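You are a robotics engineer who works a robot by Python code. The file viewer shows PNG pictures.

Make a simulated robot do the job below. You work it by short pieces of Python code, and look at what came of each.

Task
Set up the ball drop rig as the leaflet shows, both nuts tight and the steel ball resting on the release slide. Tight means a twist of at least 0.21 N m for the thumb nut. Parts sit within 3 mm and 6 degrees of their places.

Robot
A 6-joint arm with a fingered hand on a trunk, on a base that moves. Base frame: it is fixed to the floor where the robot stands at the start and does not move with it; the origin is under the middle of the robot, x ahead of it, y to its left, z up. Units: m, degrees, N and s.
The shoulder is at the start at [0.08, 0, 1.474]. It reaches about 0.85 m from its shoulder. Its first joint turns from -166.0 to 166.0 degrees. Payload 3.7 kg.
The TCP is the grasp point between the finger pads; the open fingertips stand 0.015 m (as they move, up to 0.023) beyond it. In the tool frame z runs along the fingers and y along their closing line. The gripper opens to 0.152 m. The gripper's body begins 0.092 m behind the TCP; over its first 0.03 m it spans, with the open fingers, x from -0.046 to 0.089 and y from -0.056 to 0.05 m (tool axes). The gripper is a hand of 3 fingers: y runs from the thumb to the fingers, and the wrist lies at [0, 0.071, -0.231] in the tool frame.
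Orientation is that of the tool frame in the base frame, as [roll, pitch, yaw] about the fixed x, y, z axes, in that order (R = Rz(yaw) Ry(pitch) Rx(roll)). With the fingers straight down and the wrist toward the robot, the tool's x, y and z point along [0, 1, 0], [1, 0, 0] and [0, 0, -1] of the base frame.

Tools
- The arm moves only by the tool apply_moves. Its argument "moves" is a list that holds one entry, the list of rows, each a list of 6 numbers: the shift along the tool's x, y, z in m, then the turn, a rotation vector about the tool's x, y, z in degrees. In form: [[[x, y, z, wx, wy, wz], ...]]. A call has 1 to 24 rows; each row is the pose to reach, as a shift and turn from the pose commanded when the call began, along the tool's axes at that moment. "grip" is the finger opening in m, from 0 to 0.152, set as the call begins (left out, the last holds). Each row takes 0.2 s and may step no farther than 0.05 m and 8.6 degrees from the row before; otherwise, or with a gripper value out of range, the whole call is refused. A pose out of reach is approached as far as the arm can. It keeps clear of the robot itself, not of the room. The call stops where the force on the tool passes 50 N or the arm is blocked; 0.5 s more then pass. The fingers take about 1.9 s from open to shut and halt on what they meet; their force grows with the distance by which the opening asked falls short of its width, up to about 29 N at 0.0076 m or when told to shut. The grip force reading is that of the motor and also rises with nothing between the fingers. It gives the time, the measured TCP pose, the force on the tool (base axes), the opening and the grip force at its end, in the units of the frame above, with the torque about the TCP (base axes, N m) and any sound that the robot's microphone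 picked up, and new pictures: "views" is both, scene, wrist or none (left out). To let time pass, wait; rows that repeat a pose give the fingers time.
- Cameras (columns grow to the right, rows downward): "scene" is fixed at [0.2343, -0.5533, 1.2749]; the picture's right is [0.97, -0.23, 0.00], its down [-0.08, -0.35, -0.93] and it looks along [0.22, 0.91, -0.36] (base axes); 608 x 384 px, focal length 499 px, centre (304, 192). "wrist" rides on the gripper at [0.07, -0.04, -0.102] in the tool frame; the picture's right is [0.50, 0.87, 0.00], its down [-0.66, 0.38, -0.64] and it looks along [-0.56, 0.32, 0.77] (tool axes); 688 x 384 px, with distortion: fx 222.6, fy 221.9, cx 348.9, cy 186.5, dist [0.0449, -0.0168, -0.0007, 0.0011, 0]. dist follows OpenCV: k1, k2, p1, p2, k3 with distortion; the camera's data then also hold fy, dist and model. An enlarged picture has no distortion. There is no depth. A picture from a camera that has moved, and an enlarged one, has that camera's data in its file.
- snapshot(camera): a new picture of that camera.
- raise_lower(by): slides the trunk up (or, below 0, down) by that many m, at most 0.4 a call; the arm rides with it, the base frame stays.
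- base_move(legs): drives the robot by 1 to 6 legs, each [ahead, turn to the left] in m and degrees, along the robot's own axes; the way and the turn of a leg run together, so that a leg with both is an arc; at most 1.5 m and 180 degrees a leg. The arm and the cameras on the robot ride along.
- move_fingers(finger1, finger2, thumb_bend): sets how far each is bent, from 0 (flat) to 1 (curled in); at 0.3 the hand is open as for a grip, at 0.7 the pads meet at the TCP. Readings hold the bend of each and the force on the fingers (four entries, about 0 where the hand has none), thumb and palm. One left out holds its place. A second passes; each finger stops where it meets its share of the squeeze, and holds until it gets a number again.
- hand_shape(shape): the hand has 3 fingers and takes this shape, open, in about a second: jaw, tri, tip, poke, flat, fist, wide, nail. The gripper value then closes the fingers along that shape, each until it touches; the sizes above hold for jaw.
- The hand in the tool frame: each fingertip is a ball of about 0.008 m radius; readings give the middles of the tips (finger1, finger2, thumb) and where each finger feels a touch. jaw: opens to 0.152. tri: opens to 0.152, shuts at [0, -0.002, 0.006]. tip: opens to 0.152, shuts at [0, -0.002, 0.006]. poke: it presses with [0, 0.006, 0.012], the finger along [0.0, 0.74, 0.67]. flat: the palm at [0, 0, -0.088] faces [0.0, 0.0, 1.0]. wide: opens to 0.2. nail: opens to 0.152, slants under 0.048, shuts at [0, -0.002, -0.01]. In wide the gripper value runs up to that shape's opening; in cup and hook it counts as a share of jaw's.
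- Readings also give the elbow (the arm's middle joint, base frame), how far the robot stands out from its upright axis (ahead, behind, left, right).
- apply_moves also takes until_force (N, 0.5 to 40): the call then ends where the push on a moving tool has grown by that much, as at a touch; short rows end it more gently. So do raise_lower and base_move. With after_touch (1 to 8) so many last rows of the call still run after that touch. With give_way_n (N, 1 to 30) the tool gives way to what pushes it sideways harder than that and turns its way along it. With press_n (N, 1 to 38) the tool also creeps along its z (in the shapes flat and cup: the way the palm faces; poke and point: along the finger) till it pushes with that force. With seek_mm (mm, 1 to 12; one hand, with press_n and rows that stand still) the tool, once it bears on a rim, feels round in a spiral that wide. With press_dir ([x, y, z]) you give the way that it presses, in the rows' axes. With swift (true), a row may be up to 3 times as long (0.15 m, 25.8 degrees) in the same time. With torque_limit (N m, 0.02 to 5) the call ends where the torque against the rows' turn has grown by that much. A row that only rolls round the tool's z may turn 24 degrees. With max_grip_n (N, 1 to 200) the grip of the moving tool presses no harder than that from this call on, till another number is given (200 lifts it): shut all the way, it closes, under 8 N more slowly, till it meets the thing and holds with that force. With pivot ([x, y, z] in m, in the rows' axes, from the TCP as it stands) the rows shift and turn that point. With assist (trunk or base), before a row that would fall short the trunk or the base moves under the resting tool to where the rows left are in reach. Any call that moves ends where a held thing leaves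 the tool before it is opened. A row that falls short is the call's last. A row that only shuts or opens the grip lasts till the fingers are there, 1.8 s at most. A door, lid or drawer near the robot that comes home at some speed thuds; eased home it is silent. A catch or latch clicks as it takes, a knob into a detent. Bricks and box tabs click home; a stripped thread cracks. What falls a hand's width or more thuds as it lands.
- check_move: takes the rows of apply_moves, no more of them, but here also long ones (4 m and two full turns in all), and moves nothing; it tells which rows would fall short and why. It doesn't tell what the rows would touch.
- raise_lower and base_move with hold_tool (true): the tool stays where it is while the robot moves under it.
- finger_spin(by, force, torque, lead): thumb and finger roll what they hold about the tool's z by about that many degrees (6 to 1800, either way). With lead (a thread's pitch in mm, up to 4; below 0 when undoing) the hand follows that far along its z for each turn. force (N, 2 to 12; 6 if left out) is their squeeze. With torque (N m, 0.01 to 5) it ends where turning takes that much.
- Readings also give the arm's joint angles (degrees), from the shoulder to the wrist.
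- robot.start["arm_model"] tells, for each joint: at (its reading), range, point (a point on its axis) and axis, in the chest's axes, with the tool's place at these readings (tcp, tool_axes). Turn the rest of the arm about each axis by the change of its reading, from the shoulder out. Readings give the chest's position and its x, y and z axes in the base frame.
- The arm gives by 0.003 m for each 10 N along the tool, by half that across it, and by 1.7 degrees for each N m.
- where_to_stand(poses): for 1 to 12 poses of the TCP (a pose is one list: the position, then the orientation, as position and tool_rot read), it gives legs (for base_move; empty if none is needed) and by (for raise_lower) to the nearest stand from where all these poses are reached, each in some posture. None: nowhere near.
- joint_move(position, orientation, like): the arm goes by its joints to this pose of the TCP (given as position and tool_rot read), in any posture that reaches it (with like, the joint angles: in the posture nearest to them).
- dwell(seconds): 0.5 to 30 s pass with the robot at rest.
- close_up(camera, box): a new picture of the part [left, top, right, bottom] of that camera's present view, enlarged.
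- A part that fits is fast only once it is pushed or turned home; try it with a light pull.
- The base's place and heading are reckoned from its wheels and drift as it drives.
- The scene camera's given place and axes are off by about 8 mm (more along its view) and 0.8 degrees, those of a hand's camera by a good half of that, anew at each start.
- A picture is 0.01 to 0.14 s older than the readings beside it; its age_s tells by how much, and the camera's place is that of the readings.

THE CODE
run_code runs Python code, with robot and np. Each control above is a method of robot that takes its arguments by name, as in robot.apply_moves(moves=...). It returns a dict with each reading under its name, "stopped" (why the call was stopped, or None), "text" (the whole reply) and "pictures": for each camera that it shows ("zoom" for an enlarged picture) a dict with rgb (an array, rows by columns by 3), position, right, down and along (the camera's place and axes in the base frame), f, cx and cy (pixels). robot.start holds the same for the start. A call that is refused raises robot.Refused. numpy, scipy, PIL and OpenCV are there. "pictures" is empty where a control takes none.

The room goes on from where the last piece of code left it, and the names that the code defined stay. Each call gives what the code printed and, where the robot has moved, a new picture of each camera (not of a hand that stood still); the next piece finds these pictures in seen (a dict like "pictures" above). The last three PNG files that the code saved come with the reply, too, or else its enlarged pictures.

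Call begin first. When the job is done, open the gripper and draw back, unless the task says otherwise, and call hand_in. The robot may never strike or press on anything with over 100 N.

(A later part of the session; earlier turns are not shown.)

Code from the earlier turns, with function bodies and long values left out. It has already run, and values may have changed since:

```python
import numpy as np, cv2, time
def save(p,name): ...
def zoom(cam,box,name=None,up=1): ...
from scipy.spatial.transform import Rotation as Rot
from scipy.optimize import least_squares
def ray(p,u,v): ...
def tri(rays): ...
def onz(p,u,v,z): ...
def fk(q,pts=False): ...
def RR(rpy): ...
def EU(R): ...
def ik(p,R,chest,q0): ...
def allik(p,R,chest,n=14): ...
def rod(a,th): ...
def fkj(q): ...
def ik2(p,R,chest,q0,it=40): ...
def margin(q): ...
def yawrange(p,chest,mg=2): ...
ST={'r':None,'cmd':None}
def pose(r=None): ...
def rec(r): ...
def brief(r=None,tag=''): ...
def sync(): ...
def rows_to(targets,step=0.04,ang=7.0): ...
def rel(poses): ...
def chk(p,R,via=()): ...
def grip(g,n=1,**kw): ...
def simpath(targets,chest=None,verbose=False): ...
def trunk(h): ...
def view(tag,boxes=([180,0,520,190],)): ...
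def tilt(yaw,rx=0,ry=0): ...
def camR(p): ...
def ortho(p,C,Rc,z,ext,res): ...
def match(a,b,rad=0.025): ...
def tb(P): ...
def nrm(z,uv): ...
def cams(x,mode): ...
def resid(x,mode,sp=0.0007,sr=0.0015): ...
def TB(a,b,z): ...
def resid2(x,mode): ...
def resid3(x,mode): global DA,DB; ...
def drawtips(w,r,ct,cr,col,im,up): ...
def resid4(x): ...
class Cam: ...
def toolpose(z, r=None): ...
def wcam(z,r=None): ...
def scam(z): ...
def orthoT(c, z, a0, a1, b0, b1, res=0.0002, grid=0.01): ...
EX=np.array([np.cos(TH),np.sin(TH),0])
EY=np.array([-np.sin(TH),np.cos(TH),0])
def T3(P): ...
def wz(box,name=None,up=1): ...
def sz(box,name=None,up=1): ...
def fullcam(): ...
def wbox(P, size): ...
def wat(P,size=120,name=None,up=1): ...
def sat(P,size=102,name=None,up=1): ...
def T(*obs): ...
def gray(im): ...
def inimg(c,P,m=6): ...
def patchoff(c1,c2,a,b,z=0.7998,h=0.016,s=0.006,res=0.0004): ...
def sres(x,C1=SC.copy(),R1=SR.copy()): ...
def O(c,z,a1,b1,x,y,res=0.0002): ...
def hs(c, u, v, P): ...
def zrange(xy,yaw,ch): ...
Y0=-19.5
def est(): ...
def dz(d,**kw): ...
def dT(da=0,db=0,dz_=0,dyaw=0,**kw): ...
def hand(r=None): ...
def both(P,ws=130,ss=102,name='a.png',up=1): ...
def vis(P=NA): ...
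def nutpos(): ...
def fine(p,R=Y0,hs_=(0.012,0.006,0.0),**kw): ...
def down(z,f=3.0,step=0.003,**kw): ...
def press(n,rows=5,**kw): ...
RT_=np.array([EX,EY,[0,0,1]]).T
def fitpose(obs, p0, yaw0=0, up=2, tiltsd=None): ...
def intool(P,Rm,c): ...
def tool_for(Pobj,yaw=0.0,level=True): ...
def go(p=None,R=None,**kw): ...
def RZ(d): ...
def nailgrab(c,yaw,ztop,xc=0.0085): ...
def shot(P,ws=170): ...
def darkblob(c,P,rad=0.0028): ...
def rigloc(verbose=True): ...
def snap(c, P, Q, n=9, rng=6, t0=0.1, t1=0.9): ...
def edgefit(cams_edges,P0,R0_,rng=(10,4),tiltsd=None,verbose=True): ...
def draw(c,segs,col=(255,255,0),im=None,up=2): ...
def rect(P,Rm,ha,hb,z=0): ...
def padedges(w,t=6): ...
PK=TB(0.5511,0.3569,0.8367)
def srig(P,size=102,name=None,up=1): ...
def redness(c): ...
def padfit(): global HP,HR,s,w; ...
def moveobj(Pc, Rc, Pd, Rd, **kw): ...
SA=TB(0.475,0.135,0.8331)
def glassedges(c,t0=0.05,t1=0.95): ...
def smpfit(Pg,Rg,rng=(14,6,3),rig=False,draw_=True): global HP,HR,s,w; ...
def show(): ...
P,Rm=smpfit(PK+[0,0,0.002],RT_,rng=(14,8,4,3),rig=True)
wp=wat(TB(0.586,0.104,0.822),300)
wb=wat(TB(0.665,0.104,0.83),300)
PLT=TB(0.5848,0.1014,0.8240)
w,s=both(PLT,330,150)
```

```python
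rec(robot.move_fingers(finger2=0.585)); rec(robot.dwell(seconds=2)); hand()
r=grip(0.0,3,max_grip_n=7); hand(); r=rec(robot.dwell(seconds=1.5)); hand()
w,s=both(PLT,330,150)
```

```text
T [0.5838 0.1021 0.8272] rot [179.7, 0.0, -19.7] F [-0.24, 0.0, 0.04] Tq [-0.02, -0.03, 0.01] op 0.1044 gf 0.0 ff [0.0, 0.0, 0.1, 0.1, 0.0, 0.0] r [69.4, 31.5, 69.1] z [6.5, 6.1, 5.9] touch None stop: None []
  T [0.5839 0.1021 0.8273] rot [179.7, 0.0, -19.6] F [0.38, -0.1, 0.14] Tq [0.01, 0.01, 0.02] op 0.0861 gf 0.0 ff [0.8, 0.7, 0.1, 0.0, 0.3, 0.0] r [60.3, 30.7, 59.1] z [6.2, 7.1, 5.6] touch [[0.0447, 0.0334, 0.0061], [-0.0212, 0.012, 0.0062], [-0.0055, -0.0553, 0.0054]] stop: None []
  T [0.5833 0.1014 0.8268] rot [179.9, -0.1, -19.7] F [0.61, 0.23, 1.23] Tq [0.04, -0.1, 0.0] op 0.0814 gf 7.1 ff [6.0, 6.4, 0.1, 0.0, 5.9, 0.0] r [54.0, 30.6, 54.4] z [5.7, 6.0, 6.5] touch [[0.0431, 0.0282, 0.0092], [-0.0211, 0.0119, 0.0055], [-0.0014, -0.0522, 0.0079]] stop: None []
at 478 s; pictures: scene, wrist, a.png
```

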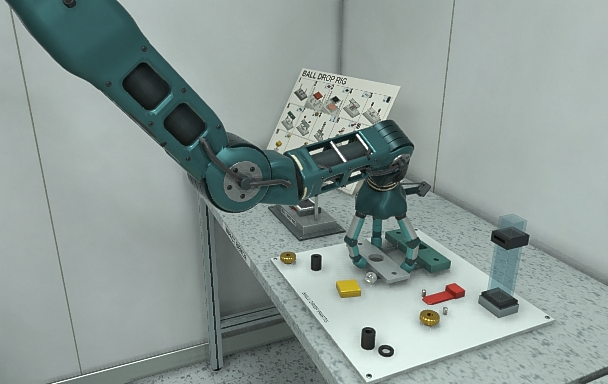

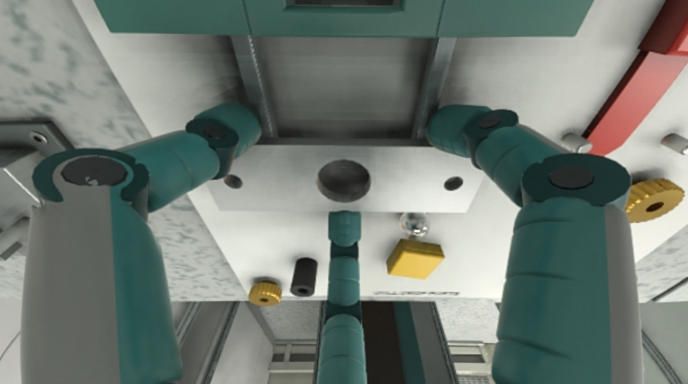

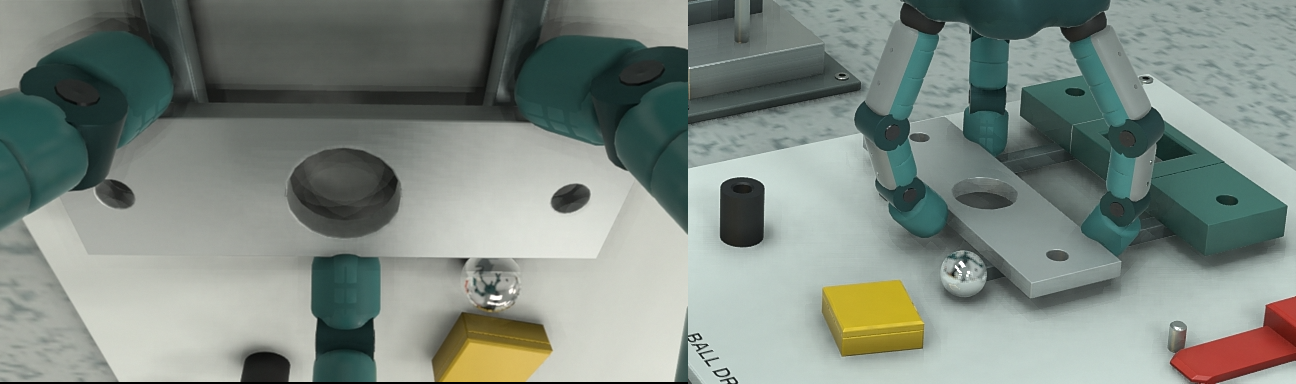

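```python
grip(0.134,3); hand()
w=wat(PLT,330)
pa,pb=22.5,75
def plateedges(c): return [(c,(-pa,pb,0),(-pa,-pb,0),0.05,0.38),(c,(-pa,pb,0),(-pa,-pb,0),0.62,0.95),(c,(pa,pb,0),(pa,-pb,0),0.3,0.7)]
save(orthoT(w,0.8242,0.54,0.63,0.015,0.195,0.00015,0.005),'a.png')
```

```text
T [0.5831 0.1009 0.8274] rot [179.7, 0.0, -19.7] F [0.35, 0.0, 0.77] Tq [-0.01, -0.02, -0.01] op 0.1366 gf 0.1 ff [0.0, 0.0, 0.0, 0.1, 0.1, 0.1] r [76.2, 75.1, 74.8] z [7.3, 6.1, 6.9] touch None stop: None []
at 480 s; pictures: scene, wrist, a.png
```

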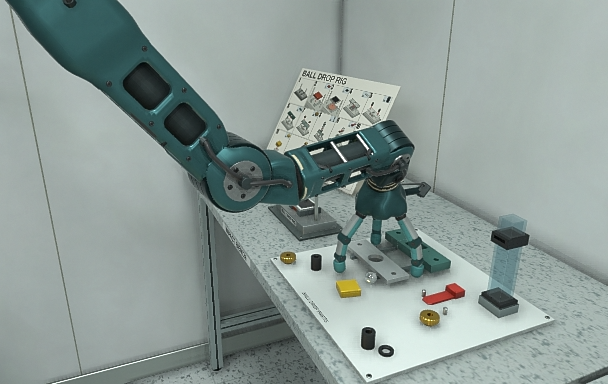

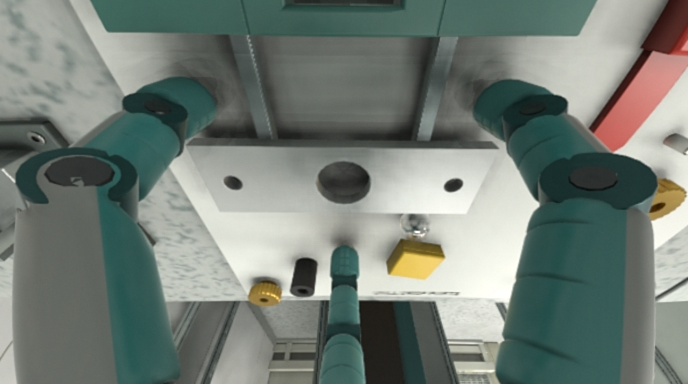

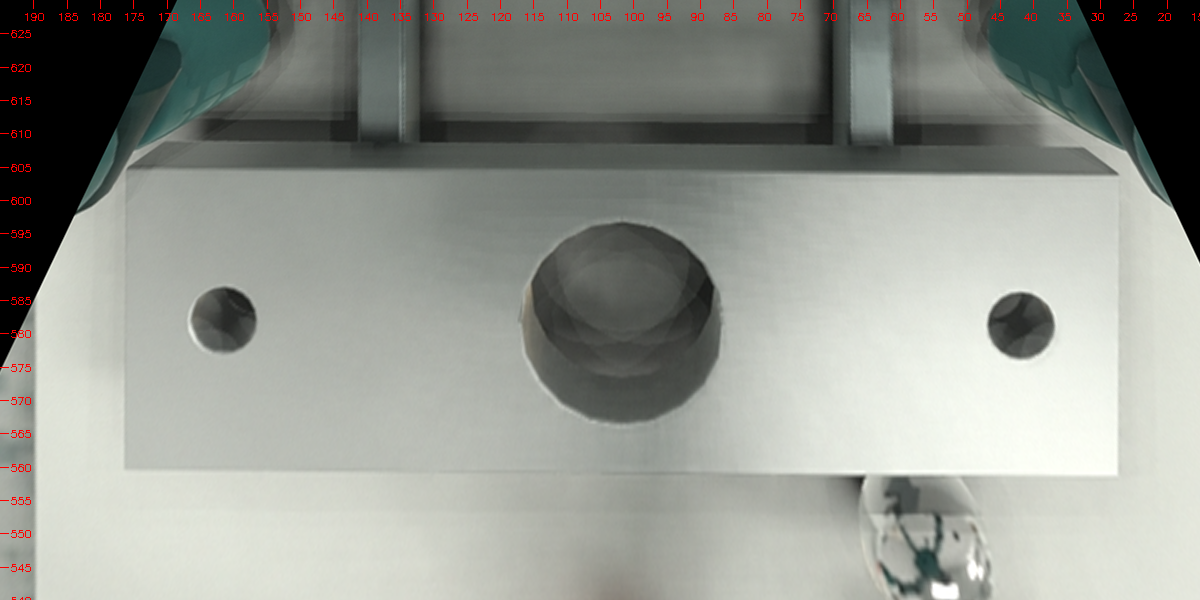

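```python
grip(0.148,3)
go(TB(0.5752,0.1017,0.8265),Y0-0.35,step=0.004); hand()
rec(robot.move_fingers(finger2=0.61)); rec(robot.dwell(seconds=2.5)); hand()
r=grip(0.0,3,max_grip_n=7); r=rec(robot.dwell(seconds=1.5)); hand()
r=grip(0.0,5,max_grip_n=14); r=rec(robot.dwell(seconds=1)); hand()
dz(0.005,step=0.002); hand()
w0=wat(PLT,330)
r=rec(robot.dwell(seconds=10)); hand()
w,s=both(PLT,330,150); save(np.vstack([w0.rgb,w.rgb]),'b.png')
```

```text
T [0.5738 0.1025 0.8263] rot [179.8, 0.0, -19.6] F [-0.3, -0.3, 0.0] Tq [0.01, 0.0, 0.01] op 0.1481 gf 0.1 ff [0.1, 0.0, 0.0, 0.0, 0.1, 0.0] r [82.7, 82.2, 82.9] z [5.5, 6.5, 7.1] touch None stop: None []
  T [0.5758 0.1025 0.8268] rot [179.7, 0.1, -19.7] F [-0.55, -0.06, 1.94] Tq [-0.01, 0.12, -0.01] op 0.1276 gf 1.0 ff [0.0, 2.0, 0.1, 0.0, 0.1, 0.0] r [82.7, 65.0, 82.9] z [5.5, 11.1, 7.1] touch [None, [-0.0613, 0.0331, 0.0198], None] stop: None []
  T [0.5741 0.1016 0.8256] rot [179.8, -0.1, -19.7] F [0.25, 0.05, 0.49] Tq [-0.05, -0.03, 0.02] op 0.0884 gf 0.1 ff [0.5, 0.0, 0.1, 0.0, 0.2, 0.0] r [57.9, 36.7, 59.2] z [5.6, 6.2, 5.6] touch [[0.0472, 0.0237, 0.0092], None, None] stop: None []
  T [0.5769 0.1012 0.8289] rot [-179.8, -0.6, -19.7] F [1.63, -1.6, 4.53] Tq [-0.04, -0.19, -0.03] op 0.0755 gf 14.0 ff [13.6, 13.1, 0.0, 0.0, 11.5, 0.1] r [51.8, 31.7, 51.0] z [6.6, 5.3, 4.7] touch [[0.0426, 0.0263, 0.01], [-0.0226, 0.0132, 0.0063], [-0.0023, -0.0499, 0.0091]] stop: None []
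  T [0.5763 0.1012 0.8298] rot [179.9, 0.0, -19.9] F [1.2, -2.9, -2.8] Tq [-0.02, -0.01, -0.06] op 0.0755 gf 13.9 ff [11.8, 13.4, 0.0, 0.0, 9.8, 0.0] r [51.8, 31.7, 51.8] z [6.6, 5.3, 5.9] touch [[0.0428, 0.0262, 0.0104], [-0.0223, 0.0133, 0.0065], [-0.0018, -0.05, 0.0079]] stop: None []
  T [0.5761 0.1011 0.83  ] rot [179.8, 0.1, -19.9] F [2.07, -2.02, -2.5] Tq [-0.02, 0.02, -0.04] op 0.0755 gf 13.8 ff [11.1, 13.5, 0.0, 0.0, 8.8, 0.0] r [51.8, 31.7, 51.8] z [6.6, 5.3, 5.9] touch [[0.0428, 0.0257, 0.009], [-0.0235, 0.013, 0.0067], [-0.003, -0.0489, 0.0067]] stop: None []
at 503 s; pictures: scene, wrist, a.png, b.png
```

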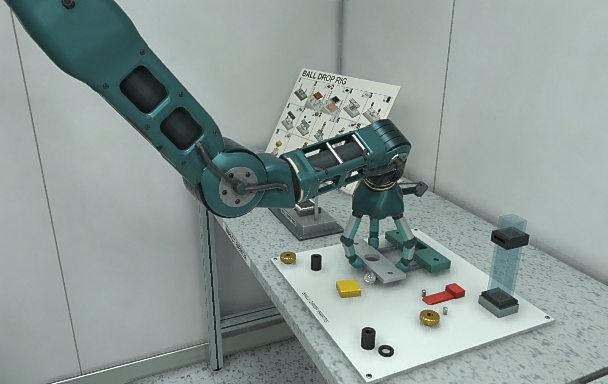

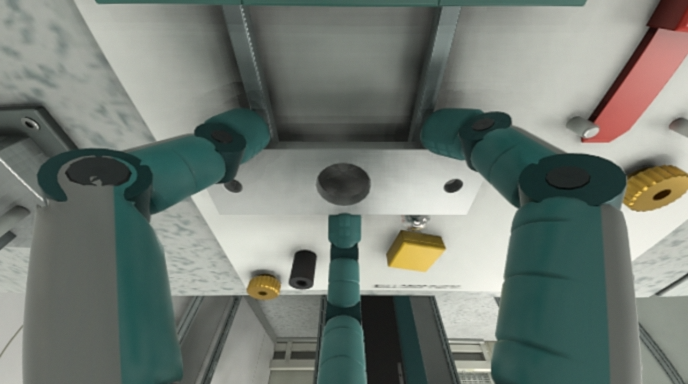

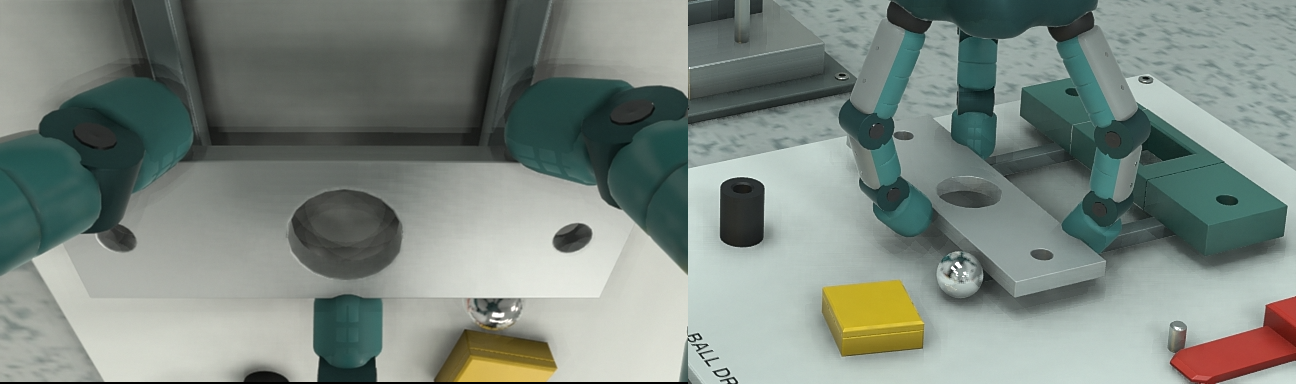

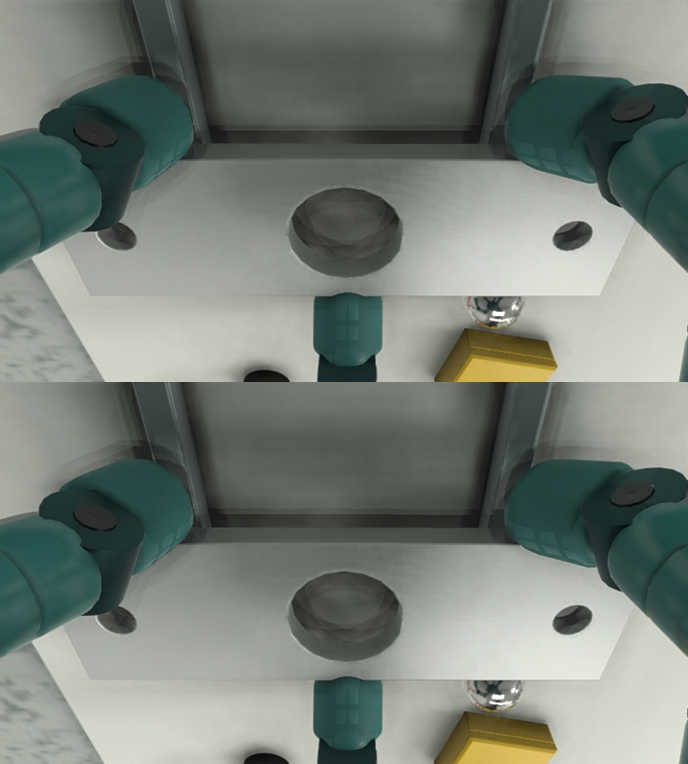

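```python
dz(0.007,step=0.001); hand()
r=rec(robot.dwell(seconds=2)); hand()
w0=wat(PLT,330)
r=rec(robot.dwell(seconds=10)); hand()
w,s=both(PLT,330,150); save(np.vstack([w0.rgb,w.rgb]),'b.png')
```

```text
T [0.5758 0.102  0.8384] rot [180.0, 0.1, -19.8] F [-0.1, -0.3, -1.0] Tq [0.02, 0.01, 0.01] op 0.0697 gf 13.5 ff [8.0, 15.0, 0.0, 0.0, 7.1, 0.0] r [43.6, 33.8, 46.7] z [4.9, 6.7, 6.2] touch [[0.0327, 0.0253, 0.0042], [-0.0249, 0.015, 0.0056], [-0.0054, -0.0438, 0.0055]] stop: None []
  T [0.576  0.1019 0.8386] rot [180.0, 0.1, -19.8] F [0.02, -0.01, -1.14] Tq [0.03, -0.03, -0.01] op 0.0697 gf 13.9 ff [8.1, 15.0, 0.0, 0.1, 7.0, 0.0] r [43.6, 33.8, 46.7] z [4.9, 6.7, 6.2] touch [[0.0332, 0.025, 0.005], [-0.025, 0.0148, 0.0061], [-0.0046, -0.043, 0.0067]] stop: None []
  T [0.576  0.1018 0.8386] rot [180.0, 0.1, -19.8] F [-0.01, 0.01, -1.23] Tq [-0.04, 0.0, 0.0] op 0.0697 gf 14.6 ff [8.1, 15.0, 0.0, 0.0, 7.0, 0.0] r [43.6, 33.8, 46.7] z [4.9, 6.7, 6.2] touch [[0.0327, 0.0249, 0.0059], [-0.0249, 0.0152, 0.0063], [-0.0051, -0.0441, 0.0054]] stop: None []
at 516 s; pictures: scene, wrist, a.png, b.png
```

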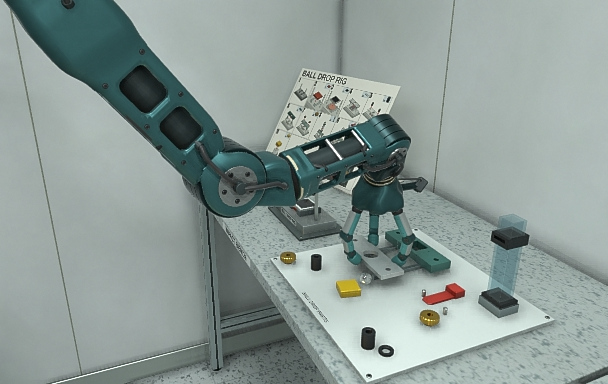

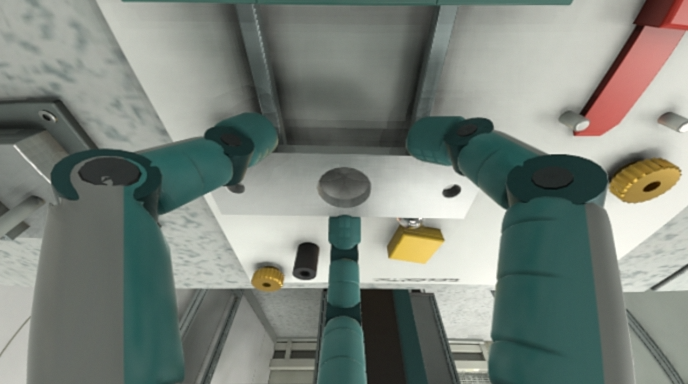

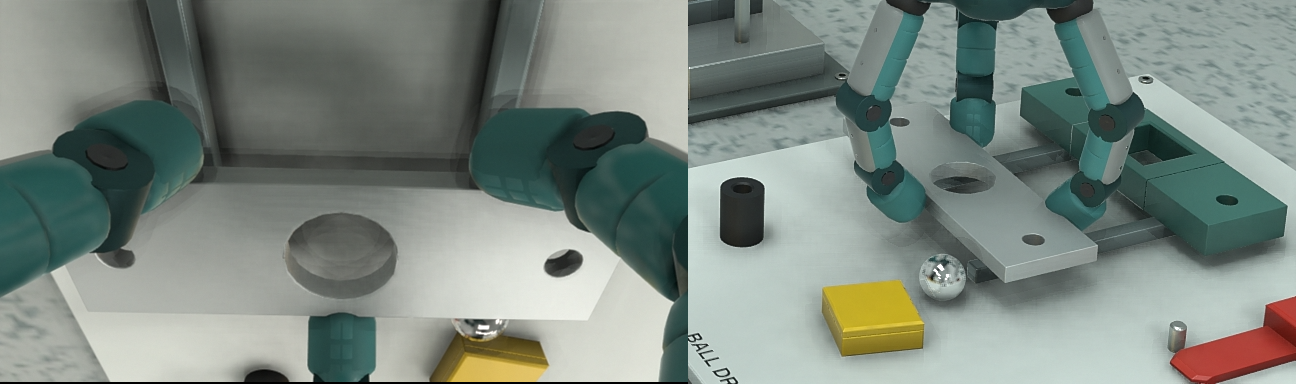

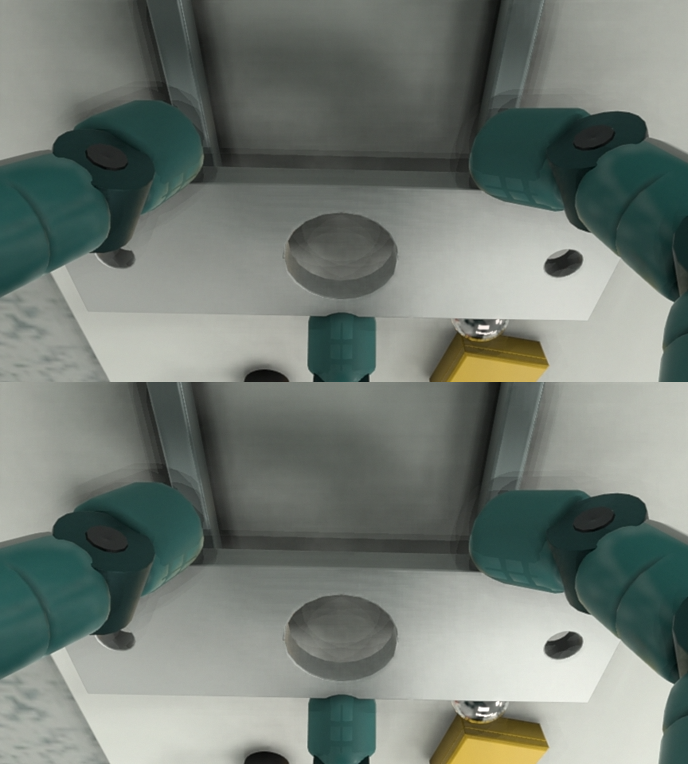

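```python
def seg(c,A,B,t0=0.05,t1=0.95,n=7):
    A=np.array(A,float);B=np.array(B,float); return [(c,(A+(B-A)*t)/1000,(B-A)/np.linalg.norm(B-A)) for t in np.linspace(t0,t1,n)]
def circ(c,C,r,a0=0,a1=360,n=16):
    return [(c,(np.array(C,float)+r*np.array([np.cos(t),np.sin(t),0]))/1000,np.array([-np.sin(t),np.cos(t),0])) for t in np.radians(np.linspace(a0,a1,n,endpoint=(a1-a0<360)))]
def snap1(c,M,d,rng):
    nn=np.array([-d[1],d[0]]);ks=np.arange(-rng-0.5,rng+.51,0.25);pr=0
    if not hasattr(c,'f32'): c.f32=cv2.GaussianBlur(c.rgb.astype(np.float32),(0,0),0.7)
    h,w_=c.rgb.shape[:2]
    if not(2<M[0]<w_-2 and 2<M[1]<h-2): return None
    for o in(-1,0,1):
        xy=M+o*d+ks[:,None]*nn-0.5; pr=pr+cv2.remap(c.f32,xy[:,:1].astype(np.float32),xy[:,1:].astype(np.float32),cv2.INTER_LINEAR,borderMode=cv2.BORDER_REPLICATE)[:,0]
    g=np.linalg.norm(pr[4:]-pr[:-4],axis=1)/3; i=g.argmax()
    if g[i]<4: return None
    lo=max(i-4,0);hi=min(i+5,len(g)); gg=np.clip(g[lo:hi]-0.5*g[i],0,None)
    return M+nn*(ks[2:-2][lo:hi]*gg).sum()/gg.sum(),nn
def fit2(S,P0,R0_,rng=(12,6,3),tiltsd=None,yawsd=None,zsd=None,verbose=True):
    P,Rm=np.array(P0,float),R0_.copy()
    for rg in rng:
        ob=[]
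        for c,X_,t in S:
            M=c.proj(P+Rm@X_); d=c.proj(P+Rm@(X_+t*0.001))-M; d/=np.linalg.norm(d); o=snap1(c,M,d,rg)
            if o is not None: ob.append((c,X_,o[0],o[1],np.linalg.norm(P-c.C)/c.z['f']*1000))
        def f(x):
            R2=Rot.from_rotvec(x[3:]).as_matrix()@Rm
            e=[(c.proj(P+x[:3]+R2@X_)-uv)@nn*k for c,X_,uv,nn,k in ob]
            dr=np.degrees(Rot.from_matrix(R2@R0_.T).as_rotvec())
            if tiltsd: e+=list(dr[:2]/tiltsd*0.1)
            if yawsd: e+=[dr[2]/yawsd*0.1]
            if zsd: e+=[(P[2]+x[2]-P0[2])/zsd*0.1]
            return np.array(e)
        s_=least_squares(f,np.zeros(6),loss='soft_l1',f_scale=0.1,x_scale=1e-3); P=P+s_.x[:3];Rm=Rot.from_rotvec(s_.x[3:]).as_matrix()@Rm
    if verbose: print('  fit',T3(P).round(4),'rot',np.degrees(Rot.from_matrix(RT_.T@Rm).as_rotvec()).round(2),'n',len(ob),'res med/max',np.median(np.abs(s_.fun)).round(2),np.abs(s_.fun).max().round(2))
    return P,Rm
def dots(c,S,P,Rm,up=2,col=(255,255,0),im=None):
    if im is None: im=cv2.resize(c.rgb,None,fx=up,fy=up,interpolation=cv2.INTER_CUBIC)
    for cc,X_,t in S:
        if cc.C is c.C or cc is c:
            u,v=c.proj(P+Rm@X_)*up; cv2.circle(im,(int(round(u-.5)),int(round(v-.5))),1,col,-1)
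    return im
def plateS(w,s):
    return (circ(w,(0,0,0),14.85,n=24)+circ(w,(0,-60,0),4.95)+circ(w,(0,60,0),4.95,160,290,6)+seg(w,(-pa,74.5,0),(-pa,-74.5,0),0.03,0.4)+seg(w,(-pa,74.5,0),(-pa,-74.5,0),0.6,0.97)
      +seg(w,(pa,74.5,0),(pa,-74.5,0),0.3,0.7)+circ(s,(0,-60,0),4.95)+circ(s,(0,60,0),4.95)+circ(s,(0,0,0),14.85,n=16)+seg(s,(-pa,-74.5,0),(pa,-74.5,0)))
w=wat(TB(0.571,0.1017,0.835),300); s=sat(TB(0.571,0.1017,0.835),120)
S_=plateS(w,s); P,Rm=fit2(S_,TB(0.5705,0.1017,0.836),RT_@RZ(-1),rng=(16,10,6,3)); HP,HR=intool(P,Rm,w); print(HP)
save(dots(w,S_,P,Rm),'a.png');save(dots(s,S_,P,Rm),'b.png')
```

```text
fit [0.5693 0.1027 0.8343] rot [-0.01  0.81 -1.1 ] n 122 res med/max 0.25 0.94
[-0.0059  0.0029  0.004 ]
at 516 s; pictures: a.png, b.png
```

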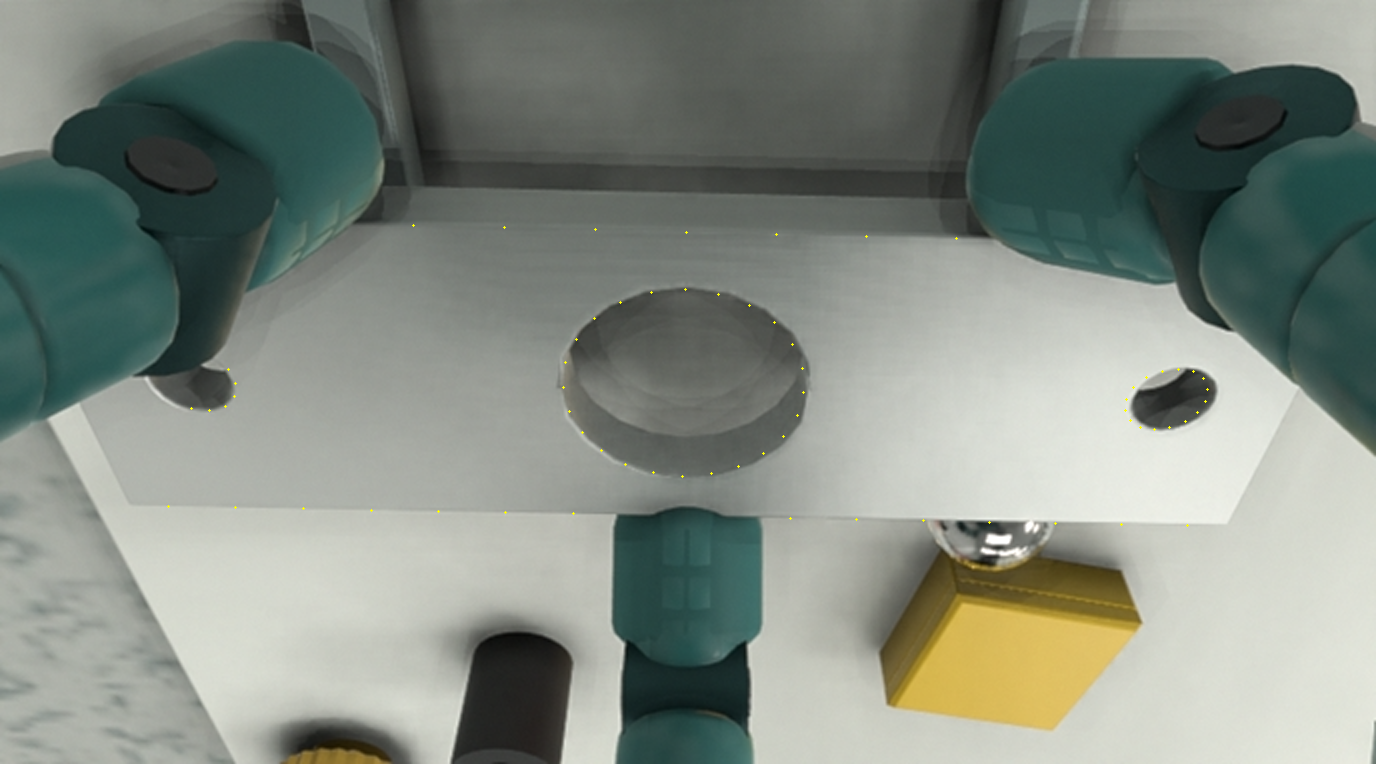

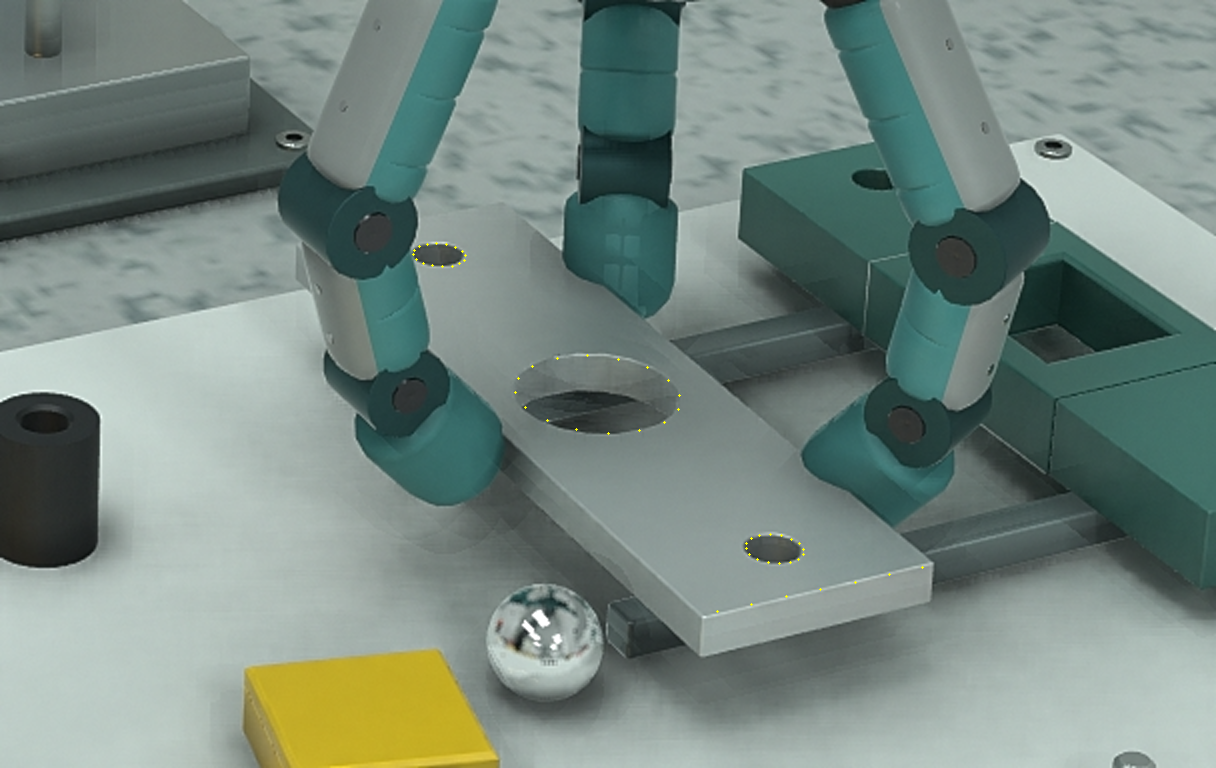

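```python
P,Rm=fit2([x for x in S_ if x[0] is w],P,Rm,rng=(8,4,3)); HP,HR=intool(P,Rm,w); print(HP)
STUD=PK.copy(); STUD[2]=0.9065
pt,Rt=tool_for(STUD+[0,0,0.008+0.004]); print(T3(pt),EU(Rt))
go(np.r_[ST['cmd'][0][:2],0.94],Rt,step=0.008); hand()
go(np.r_[pt[:2],0.94],Rt,step=0.01); hand()
fine(pt,Rt,hs_=(0.010,0.005,0.001),step=0.004); hand()
fix=rigloc(); w=fix(wat(STUD+[0,0,0.012],300)); s=srig(STUD+[0,0,0.005],110)
S_=plateS(w,s)
P,Rm=fit2([x for x in S_ if x[0] is w],w.tp+w.tR@HP,w.tR@HR,rng=(8,4,3)); print(intool(P,Rm,w)[0],(T3(P-STUD)*1000).round(2))
P,Rm=fit2(S_,P,Rm,rng=(8,4,3)); print(intool(P,Rm,w)[0],(T3(P-STUD)*1000).round(2))
def studsegs(): return [(STUD+EY*k*0.06+EX*j*0.004,STUD+EY*k*0.06+EX*j*0.004-[0,0,0.06]) for k in(-1,1) for j in(-1,1)]
save(dots(w,S_,P,Rm),'a.png');save(draw(s,studsegs(),(0,255,255),dots(s,S_,P,Rm)),'b.png')
```

```text
fit [0.5705 0.1023 0.8355] rot [ 0.3   0.38 -1.33] n 67 res med/max 0.09 0.71
[-0.0047  0.0026  0.0027]
[0.5565 0.3569 0.9213] [179.8599  -0.3872 -18.4228]
  T [0.5756 0.1019 0.9397] rot [179.7, -0.3, -18.3] F [-0.3, -0.4, -1.7] Tq [0.0, -0.02, 0.0] op 0.0696 gf 14.0 ff [8.0, 15.0, 0.0, 0.1, 7.0, 0.1] r [43.6, 33.8, 46.7] z [4.9, 6.7, 6.2] touch [[0.0333, 0.0248, 0.0048], [-0.0245, 0.0147, 0.0067], [-0.0053, -0.044, 0.0061]] stop: None []
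  T [0.5564 0.3593 0.9409] rot [-179.9, -0.5, -18.4] F [0.1, -0.4, -1.1] Tq [-0.02, 0.03, -0.03] op 0.0691 gf 14.6 ff [8.1, 14.9, 0.1, 0.0, 6.9, 0.0] r [43.6, 33.8, 46.7] z [4.9, 6.7, 6.2] touch [[0.0322, 0.0255, 0.0048], [-0.0248, 0.0153, 0.006], [-0.0052, -0.0438, 0.0068]] stop: None []
  fine off [-1.1  1.1 -0.2] [ 0.14 -0.2   0.06]
  T [0.5579 0.3569 0.9219] rot [179.7, -0.1, -18.4] F [-0.8, 0.4, -1.1] Tq [-0.01, -0.06, 0.01] op 0.0691 gf 14.0 ff [8.0, 14.9, 0.0, 0.1, 7.0, 0.1] r [43.6, 33.8, 46.7] z [4.9, 6.7, 6.2] touch [[0.0334, 0.0252, 0.0044], [-0.0243, 0.0143, 0.0061], [-0.0041, -0.0437, 0.0064]] stop: None []
  rigloc mm [-0.16  1.18  0.62] yaw 0.06
  fit [0.5522 0.3567 0.9195] rot [-0.03 -0.3   0.11] n 63 res med/max 0.1 0.63
[-0.0047  0.0027  0.0027] [ 1.13 -0.24 13.03]
  fit [0.5508 0.3561 0.9178] rot [-0.34  0.69  0.38] n 115 res med/max 0.14 0.79
[-0.0057  0.0038  0.0045] [-0.3  -0.79 11.27]
at 528 s; pictures: scene, wrist, a.png, b.png
```

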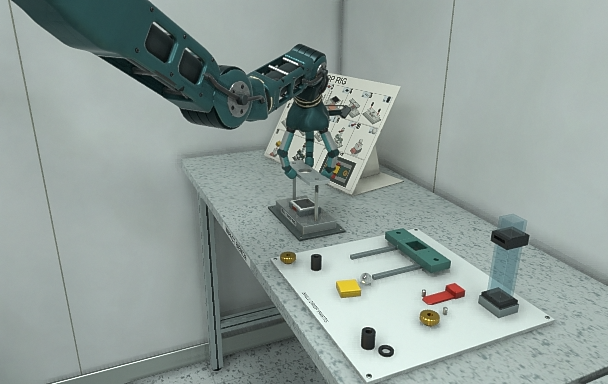

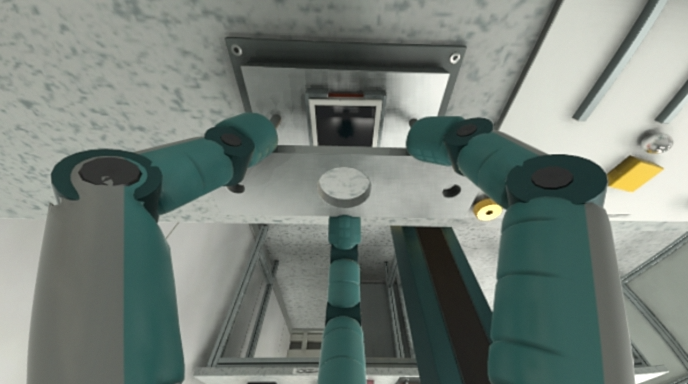

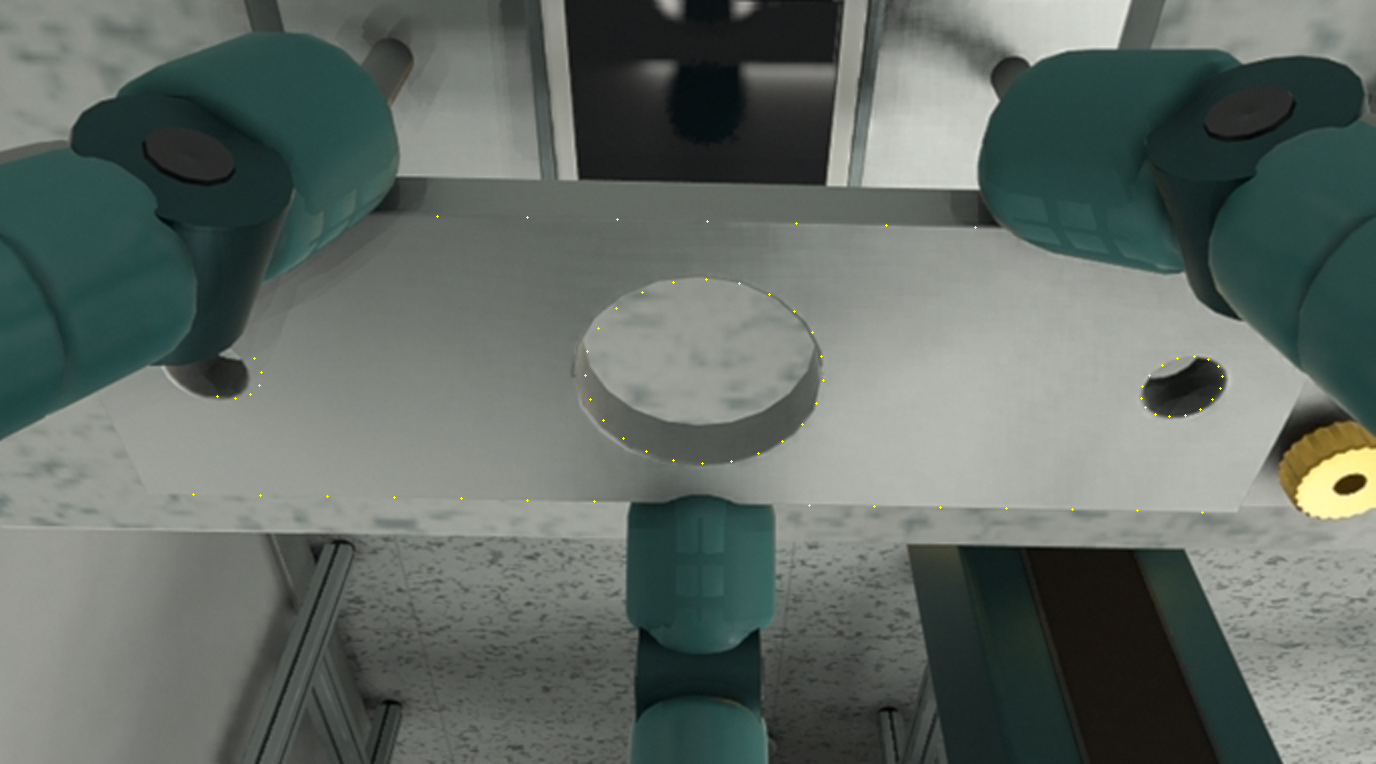

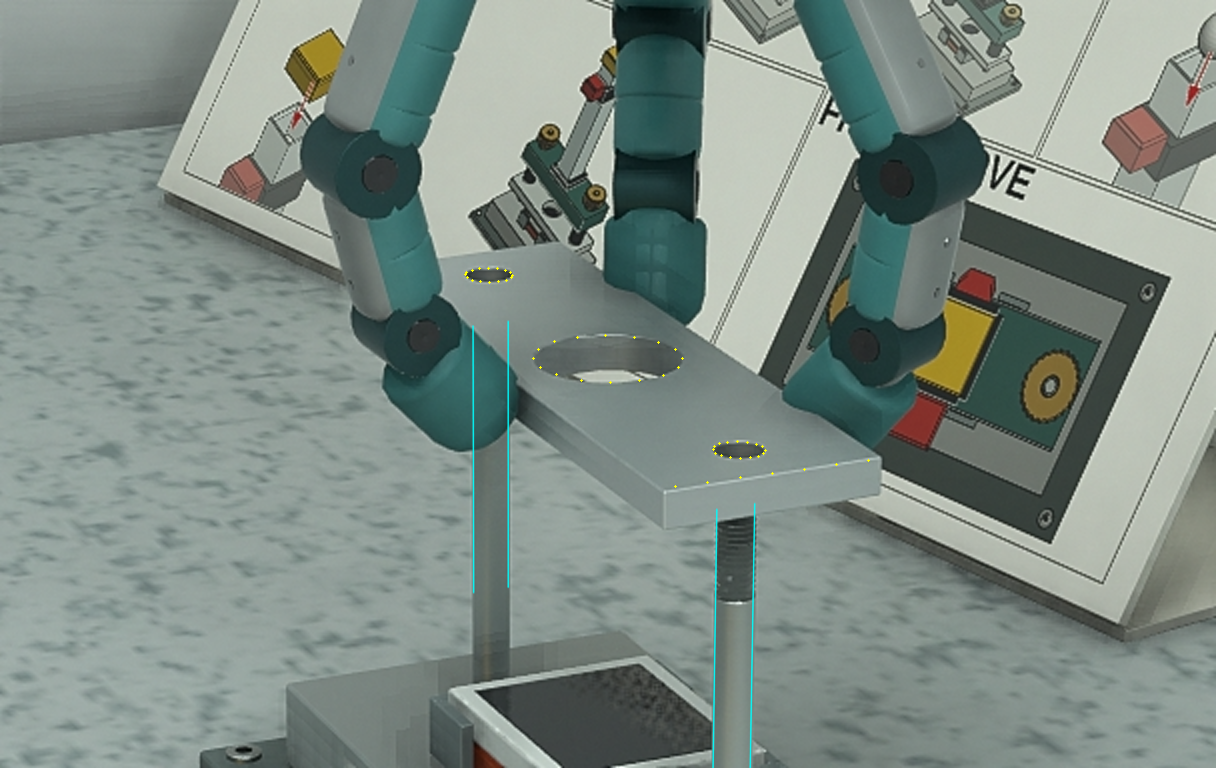

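```python
dT(0,0.0003,0,dyaw=-0.3,hold=1)
r=down(ST['cmd'][0][2]-0.016,f=2.5,step=0.001); hand()
w,s=both(STUD,300,110)
```

```text
T [0.5575 0.3558 0.904 ] rot [179.7, -0.2, -18.8] F [1.0, 0.4, -1.9] Tq [0.01, 0.0, 0.02] op 0.0691 gf 14.0 ff [8.0, 14.9, 0.1, 0.0, 6.9, 0.1] r [43.6, 33.8, 45.5] z [4.9, 6.7, 6.3] touch [[0.0333, 0.025, 0.0052], [-0.0247, 0.0145, 0.006], [-0.005, -0.0438, 0.0058]] stop: None []
at 532 s; pictures: scene, wrist, a.png
```

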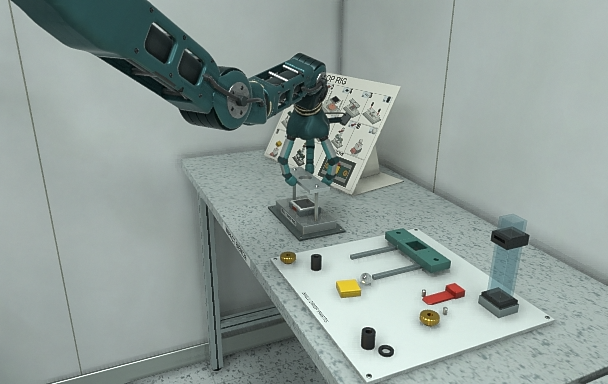

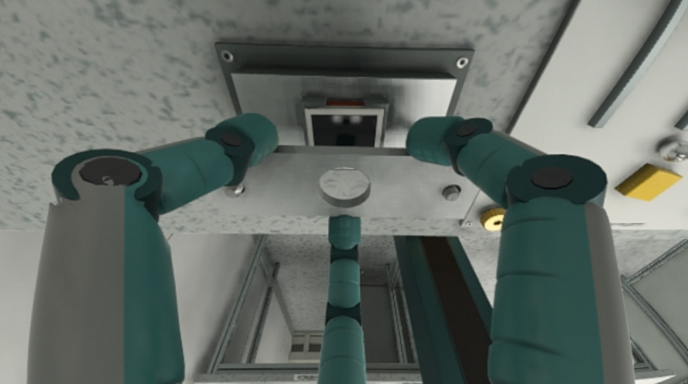

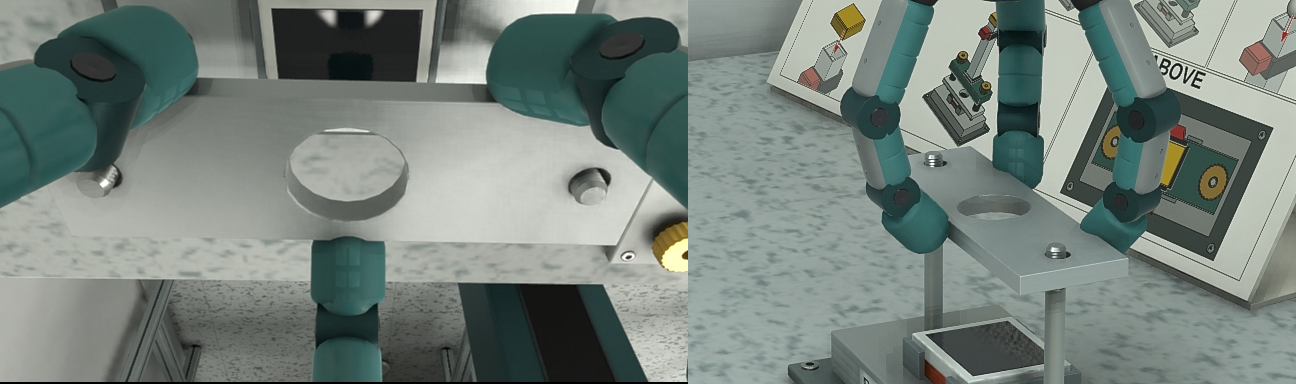

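```python
dT(-0.0005,0.0004,0)
r=down(0.862,f=3,step=0.003); hand()
if not r['stopped']:
    r=down(0.847,f=2.5,step=0.001); hand()
w,s=both(PK+[0,0,0.012],300,110)
```

```text
T [0.5566 0.3564 0.8617] rot [179.7, -0.2, -18.7] F [0.5, -0.8, -1.2] Tq [0.0, -0.01, -0.01] op 0.0686 gf 14.4 ff [8.3, 15.1, 0.0, 0.0, 7.0, 0.0] r [43.6, 34.5, 45.5] z [4.9, 6.8, 6.3] touch [[0.0333, 0.0254, 0.0055], [-0.0246, 0.015, 0.0066], [-0.0048, -0.0436, 0.0058]] stop: None []
  [go] stopped in row 13: the force on the tool changed by as much as was asked; the commanded pose now lies on the row's line, as far along as the tool got []
  T [0.5569 0.3562 0.8519] rot [179.7, -0.1, -18.8] F [0.4, -0.5, 0.7] Tq [0.04, 0.05, 0.01] op 0.0686 gf 14.0 ff [8.3, 15.4, 0.0, 0.0, 7.3, 0.1] r [43.6, 34.5, 45.5] z [4.9, 6.8, 6.3] touch [[0.0328, 0.0249, 0.0045], [-0.0242, 0.0139, 0.0063], [-0.006, -0.0425, 0.0054]] stop: stopped in row 13: the force on the tool changed by as much as was asked; the commanded pose now lies on the row's line, as far along as the tool got []
at 539 s; pictures: scene, wrist, a.png
```

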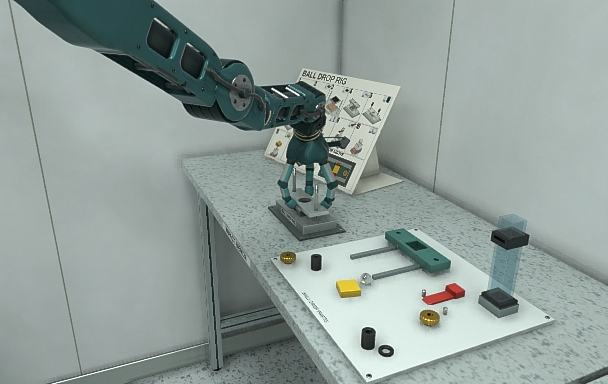

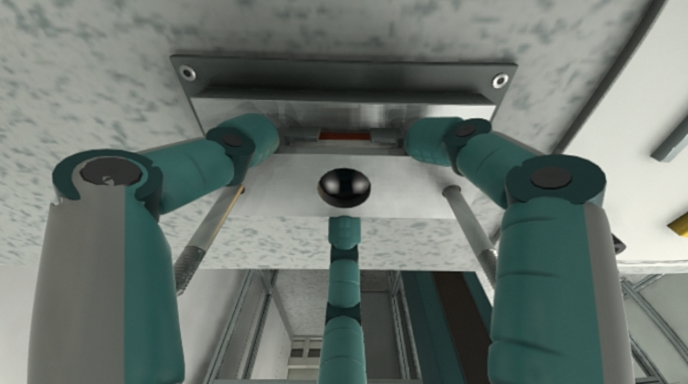

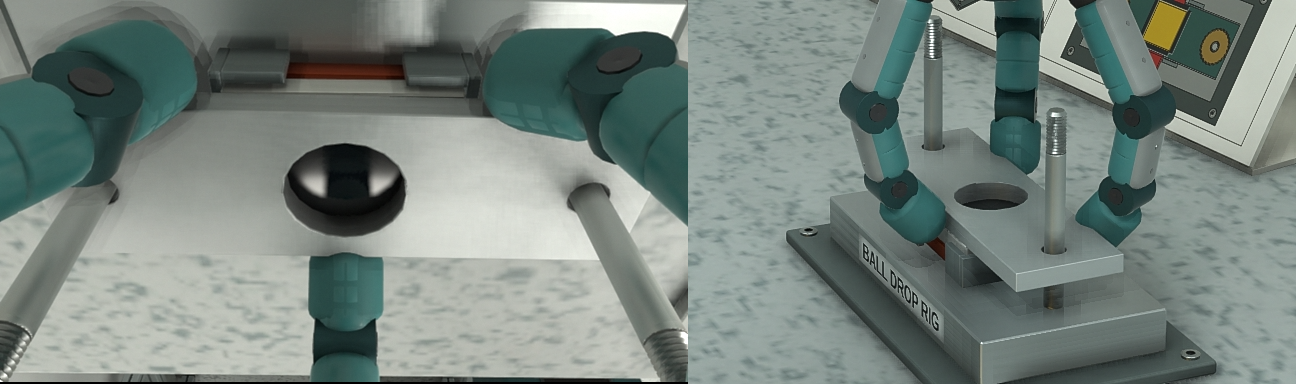

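```python
grip(0.105,3); hand()
go(np.r_[ST['cmd'][0][:2],0.94],Y0,step=0.012)
w,s=both(PK+[0,0,0.012],240,110,'b.png')
go(SA+[0,0,0.107],Y0,grip=0.04); fine(SA+[0,0,0.025]); hand()
w,s=both(SA,115,102)
def spS(c): return circ(c,(0,0,0),9.9,n=20)
P,Rm=fit2(circ(w,(0,0,0),9.9,100,260,10)+circ(w,(0,0,0),4.5,n=12)+circ(s,(0,0,0),9.9,0,150,10),SA,RT_,rng=(20,10,5,3),tiltsd=0.01,yawsd=0.01,zsd=0.0005)
save(orthoT(w,0.8331,0.455,0.495,0.115,0.155,0.0001,0.005),'c.png')
```

```text
T [0.5569 0.3564 0.8515] rot [179.7, -0.2, -18.8] F [0.06, -0.11, 0.33] Tq [0.03, -0.02, 0.01] op 0.106 gf 0.1 ff [0.0, 0.0, 0.1, 0.1, 0.0, 0.1] r [62.1, 60.6, 61.1] z [6.1, 5.9, 6.3] touch None stop: None []
  fine off [ 0.8  0.2 -0.2] [-0.11  0.25  0.18]
  T [0.474  0.1353 0.8594] rot [179.9, -0.3, -19.8] F [0.6, -0.3, -0.1] Tq [-0.03, -0.03, 0.0] op 0.0397 gf 0.0 ff [0.1, 0.1, 0.0, 0.0, 0.0, 0.1] r [27.2, 28.0, 28.8] z [6.1, 5.5, 5.8] touch None stop: None []
  fit [0.4747 0.1367 0.8326] rot [-0.  0. -0.] n 28 res med/max 0.09 0.31
at 547 s; pictures: scene, wrist, b.png, a.png, c.png
```

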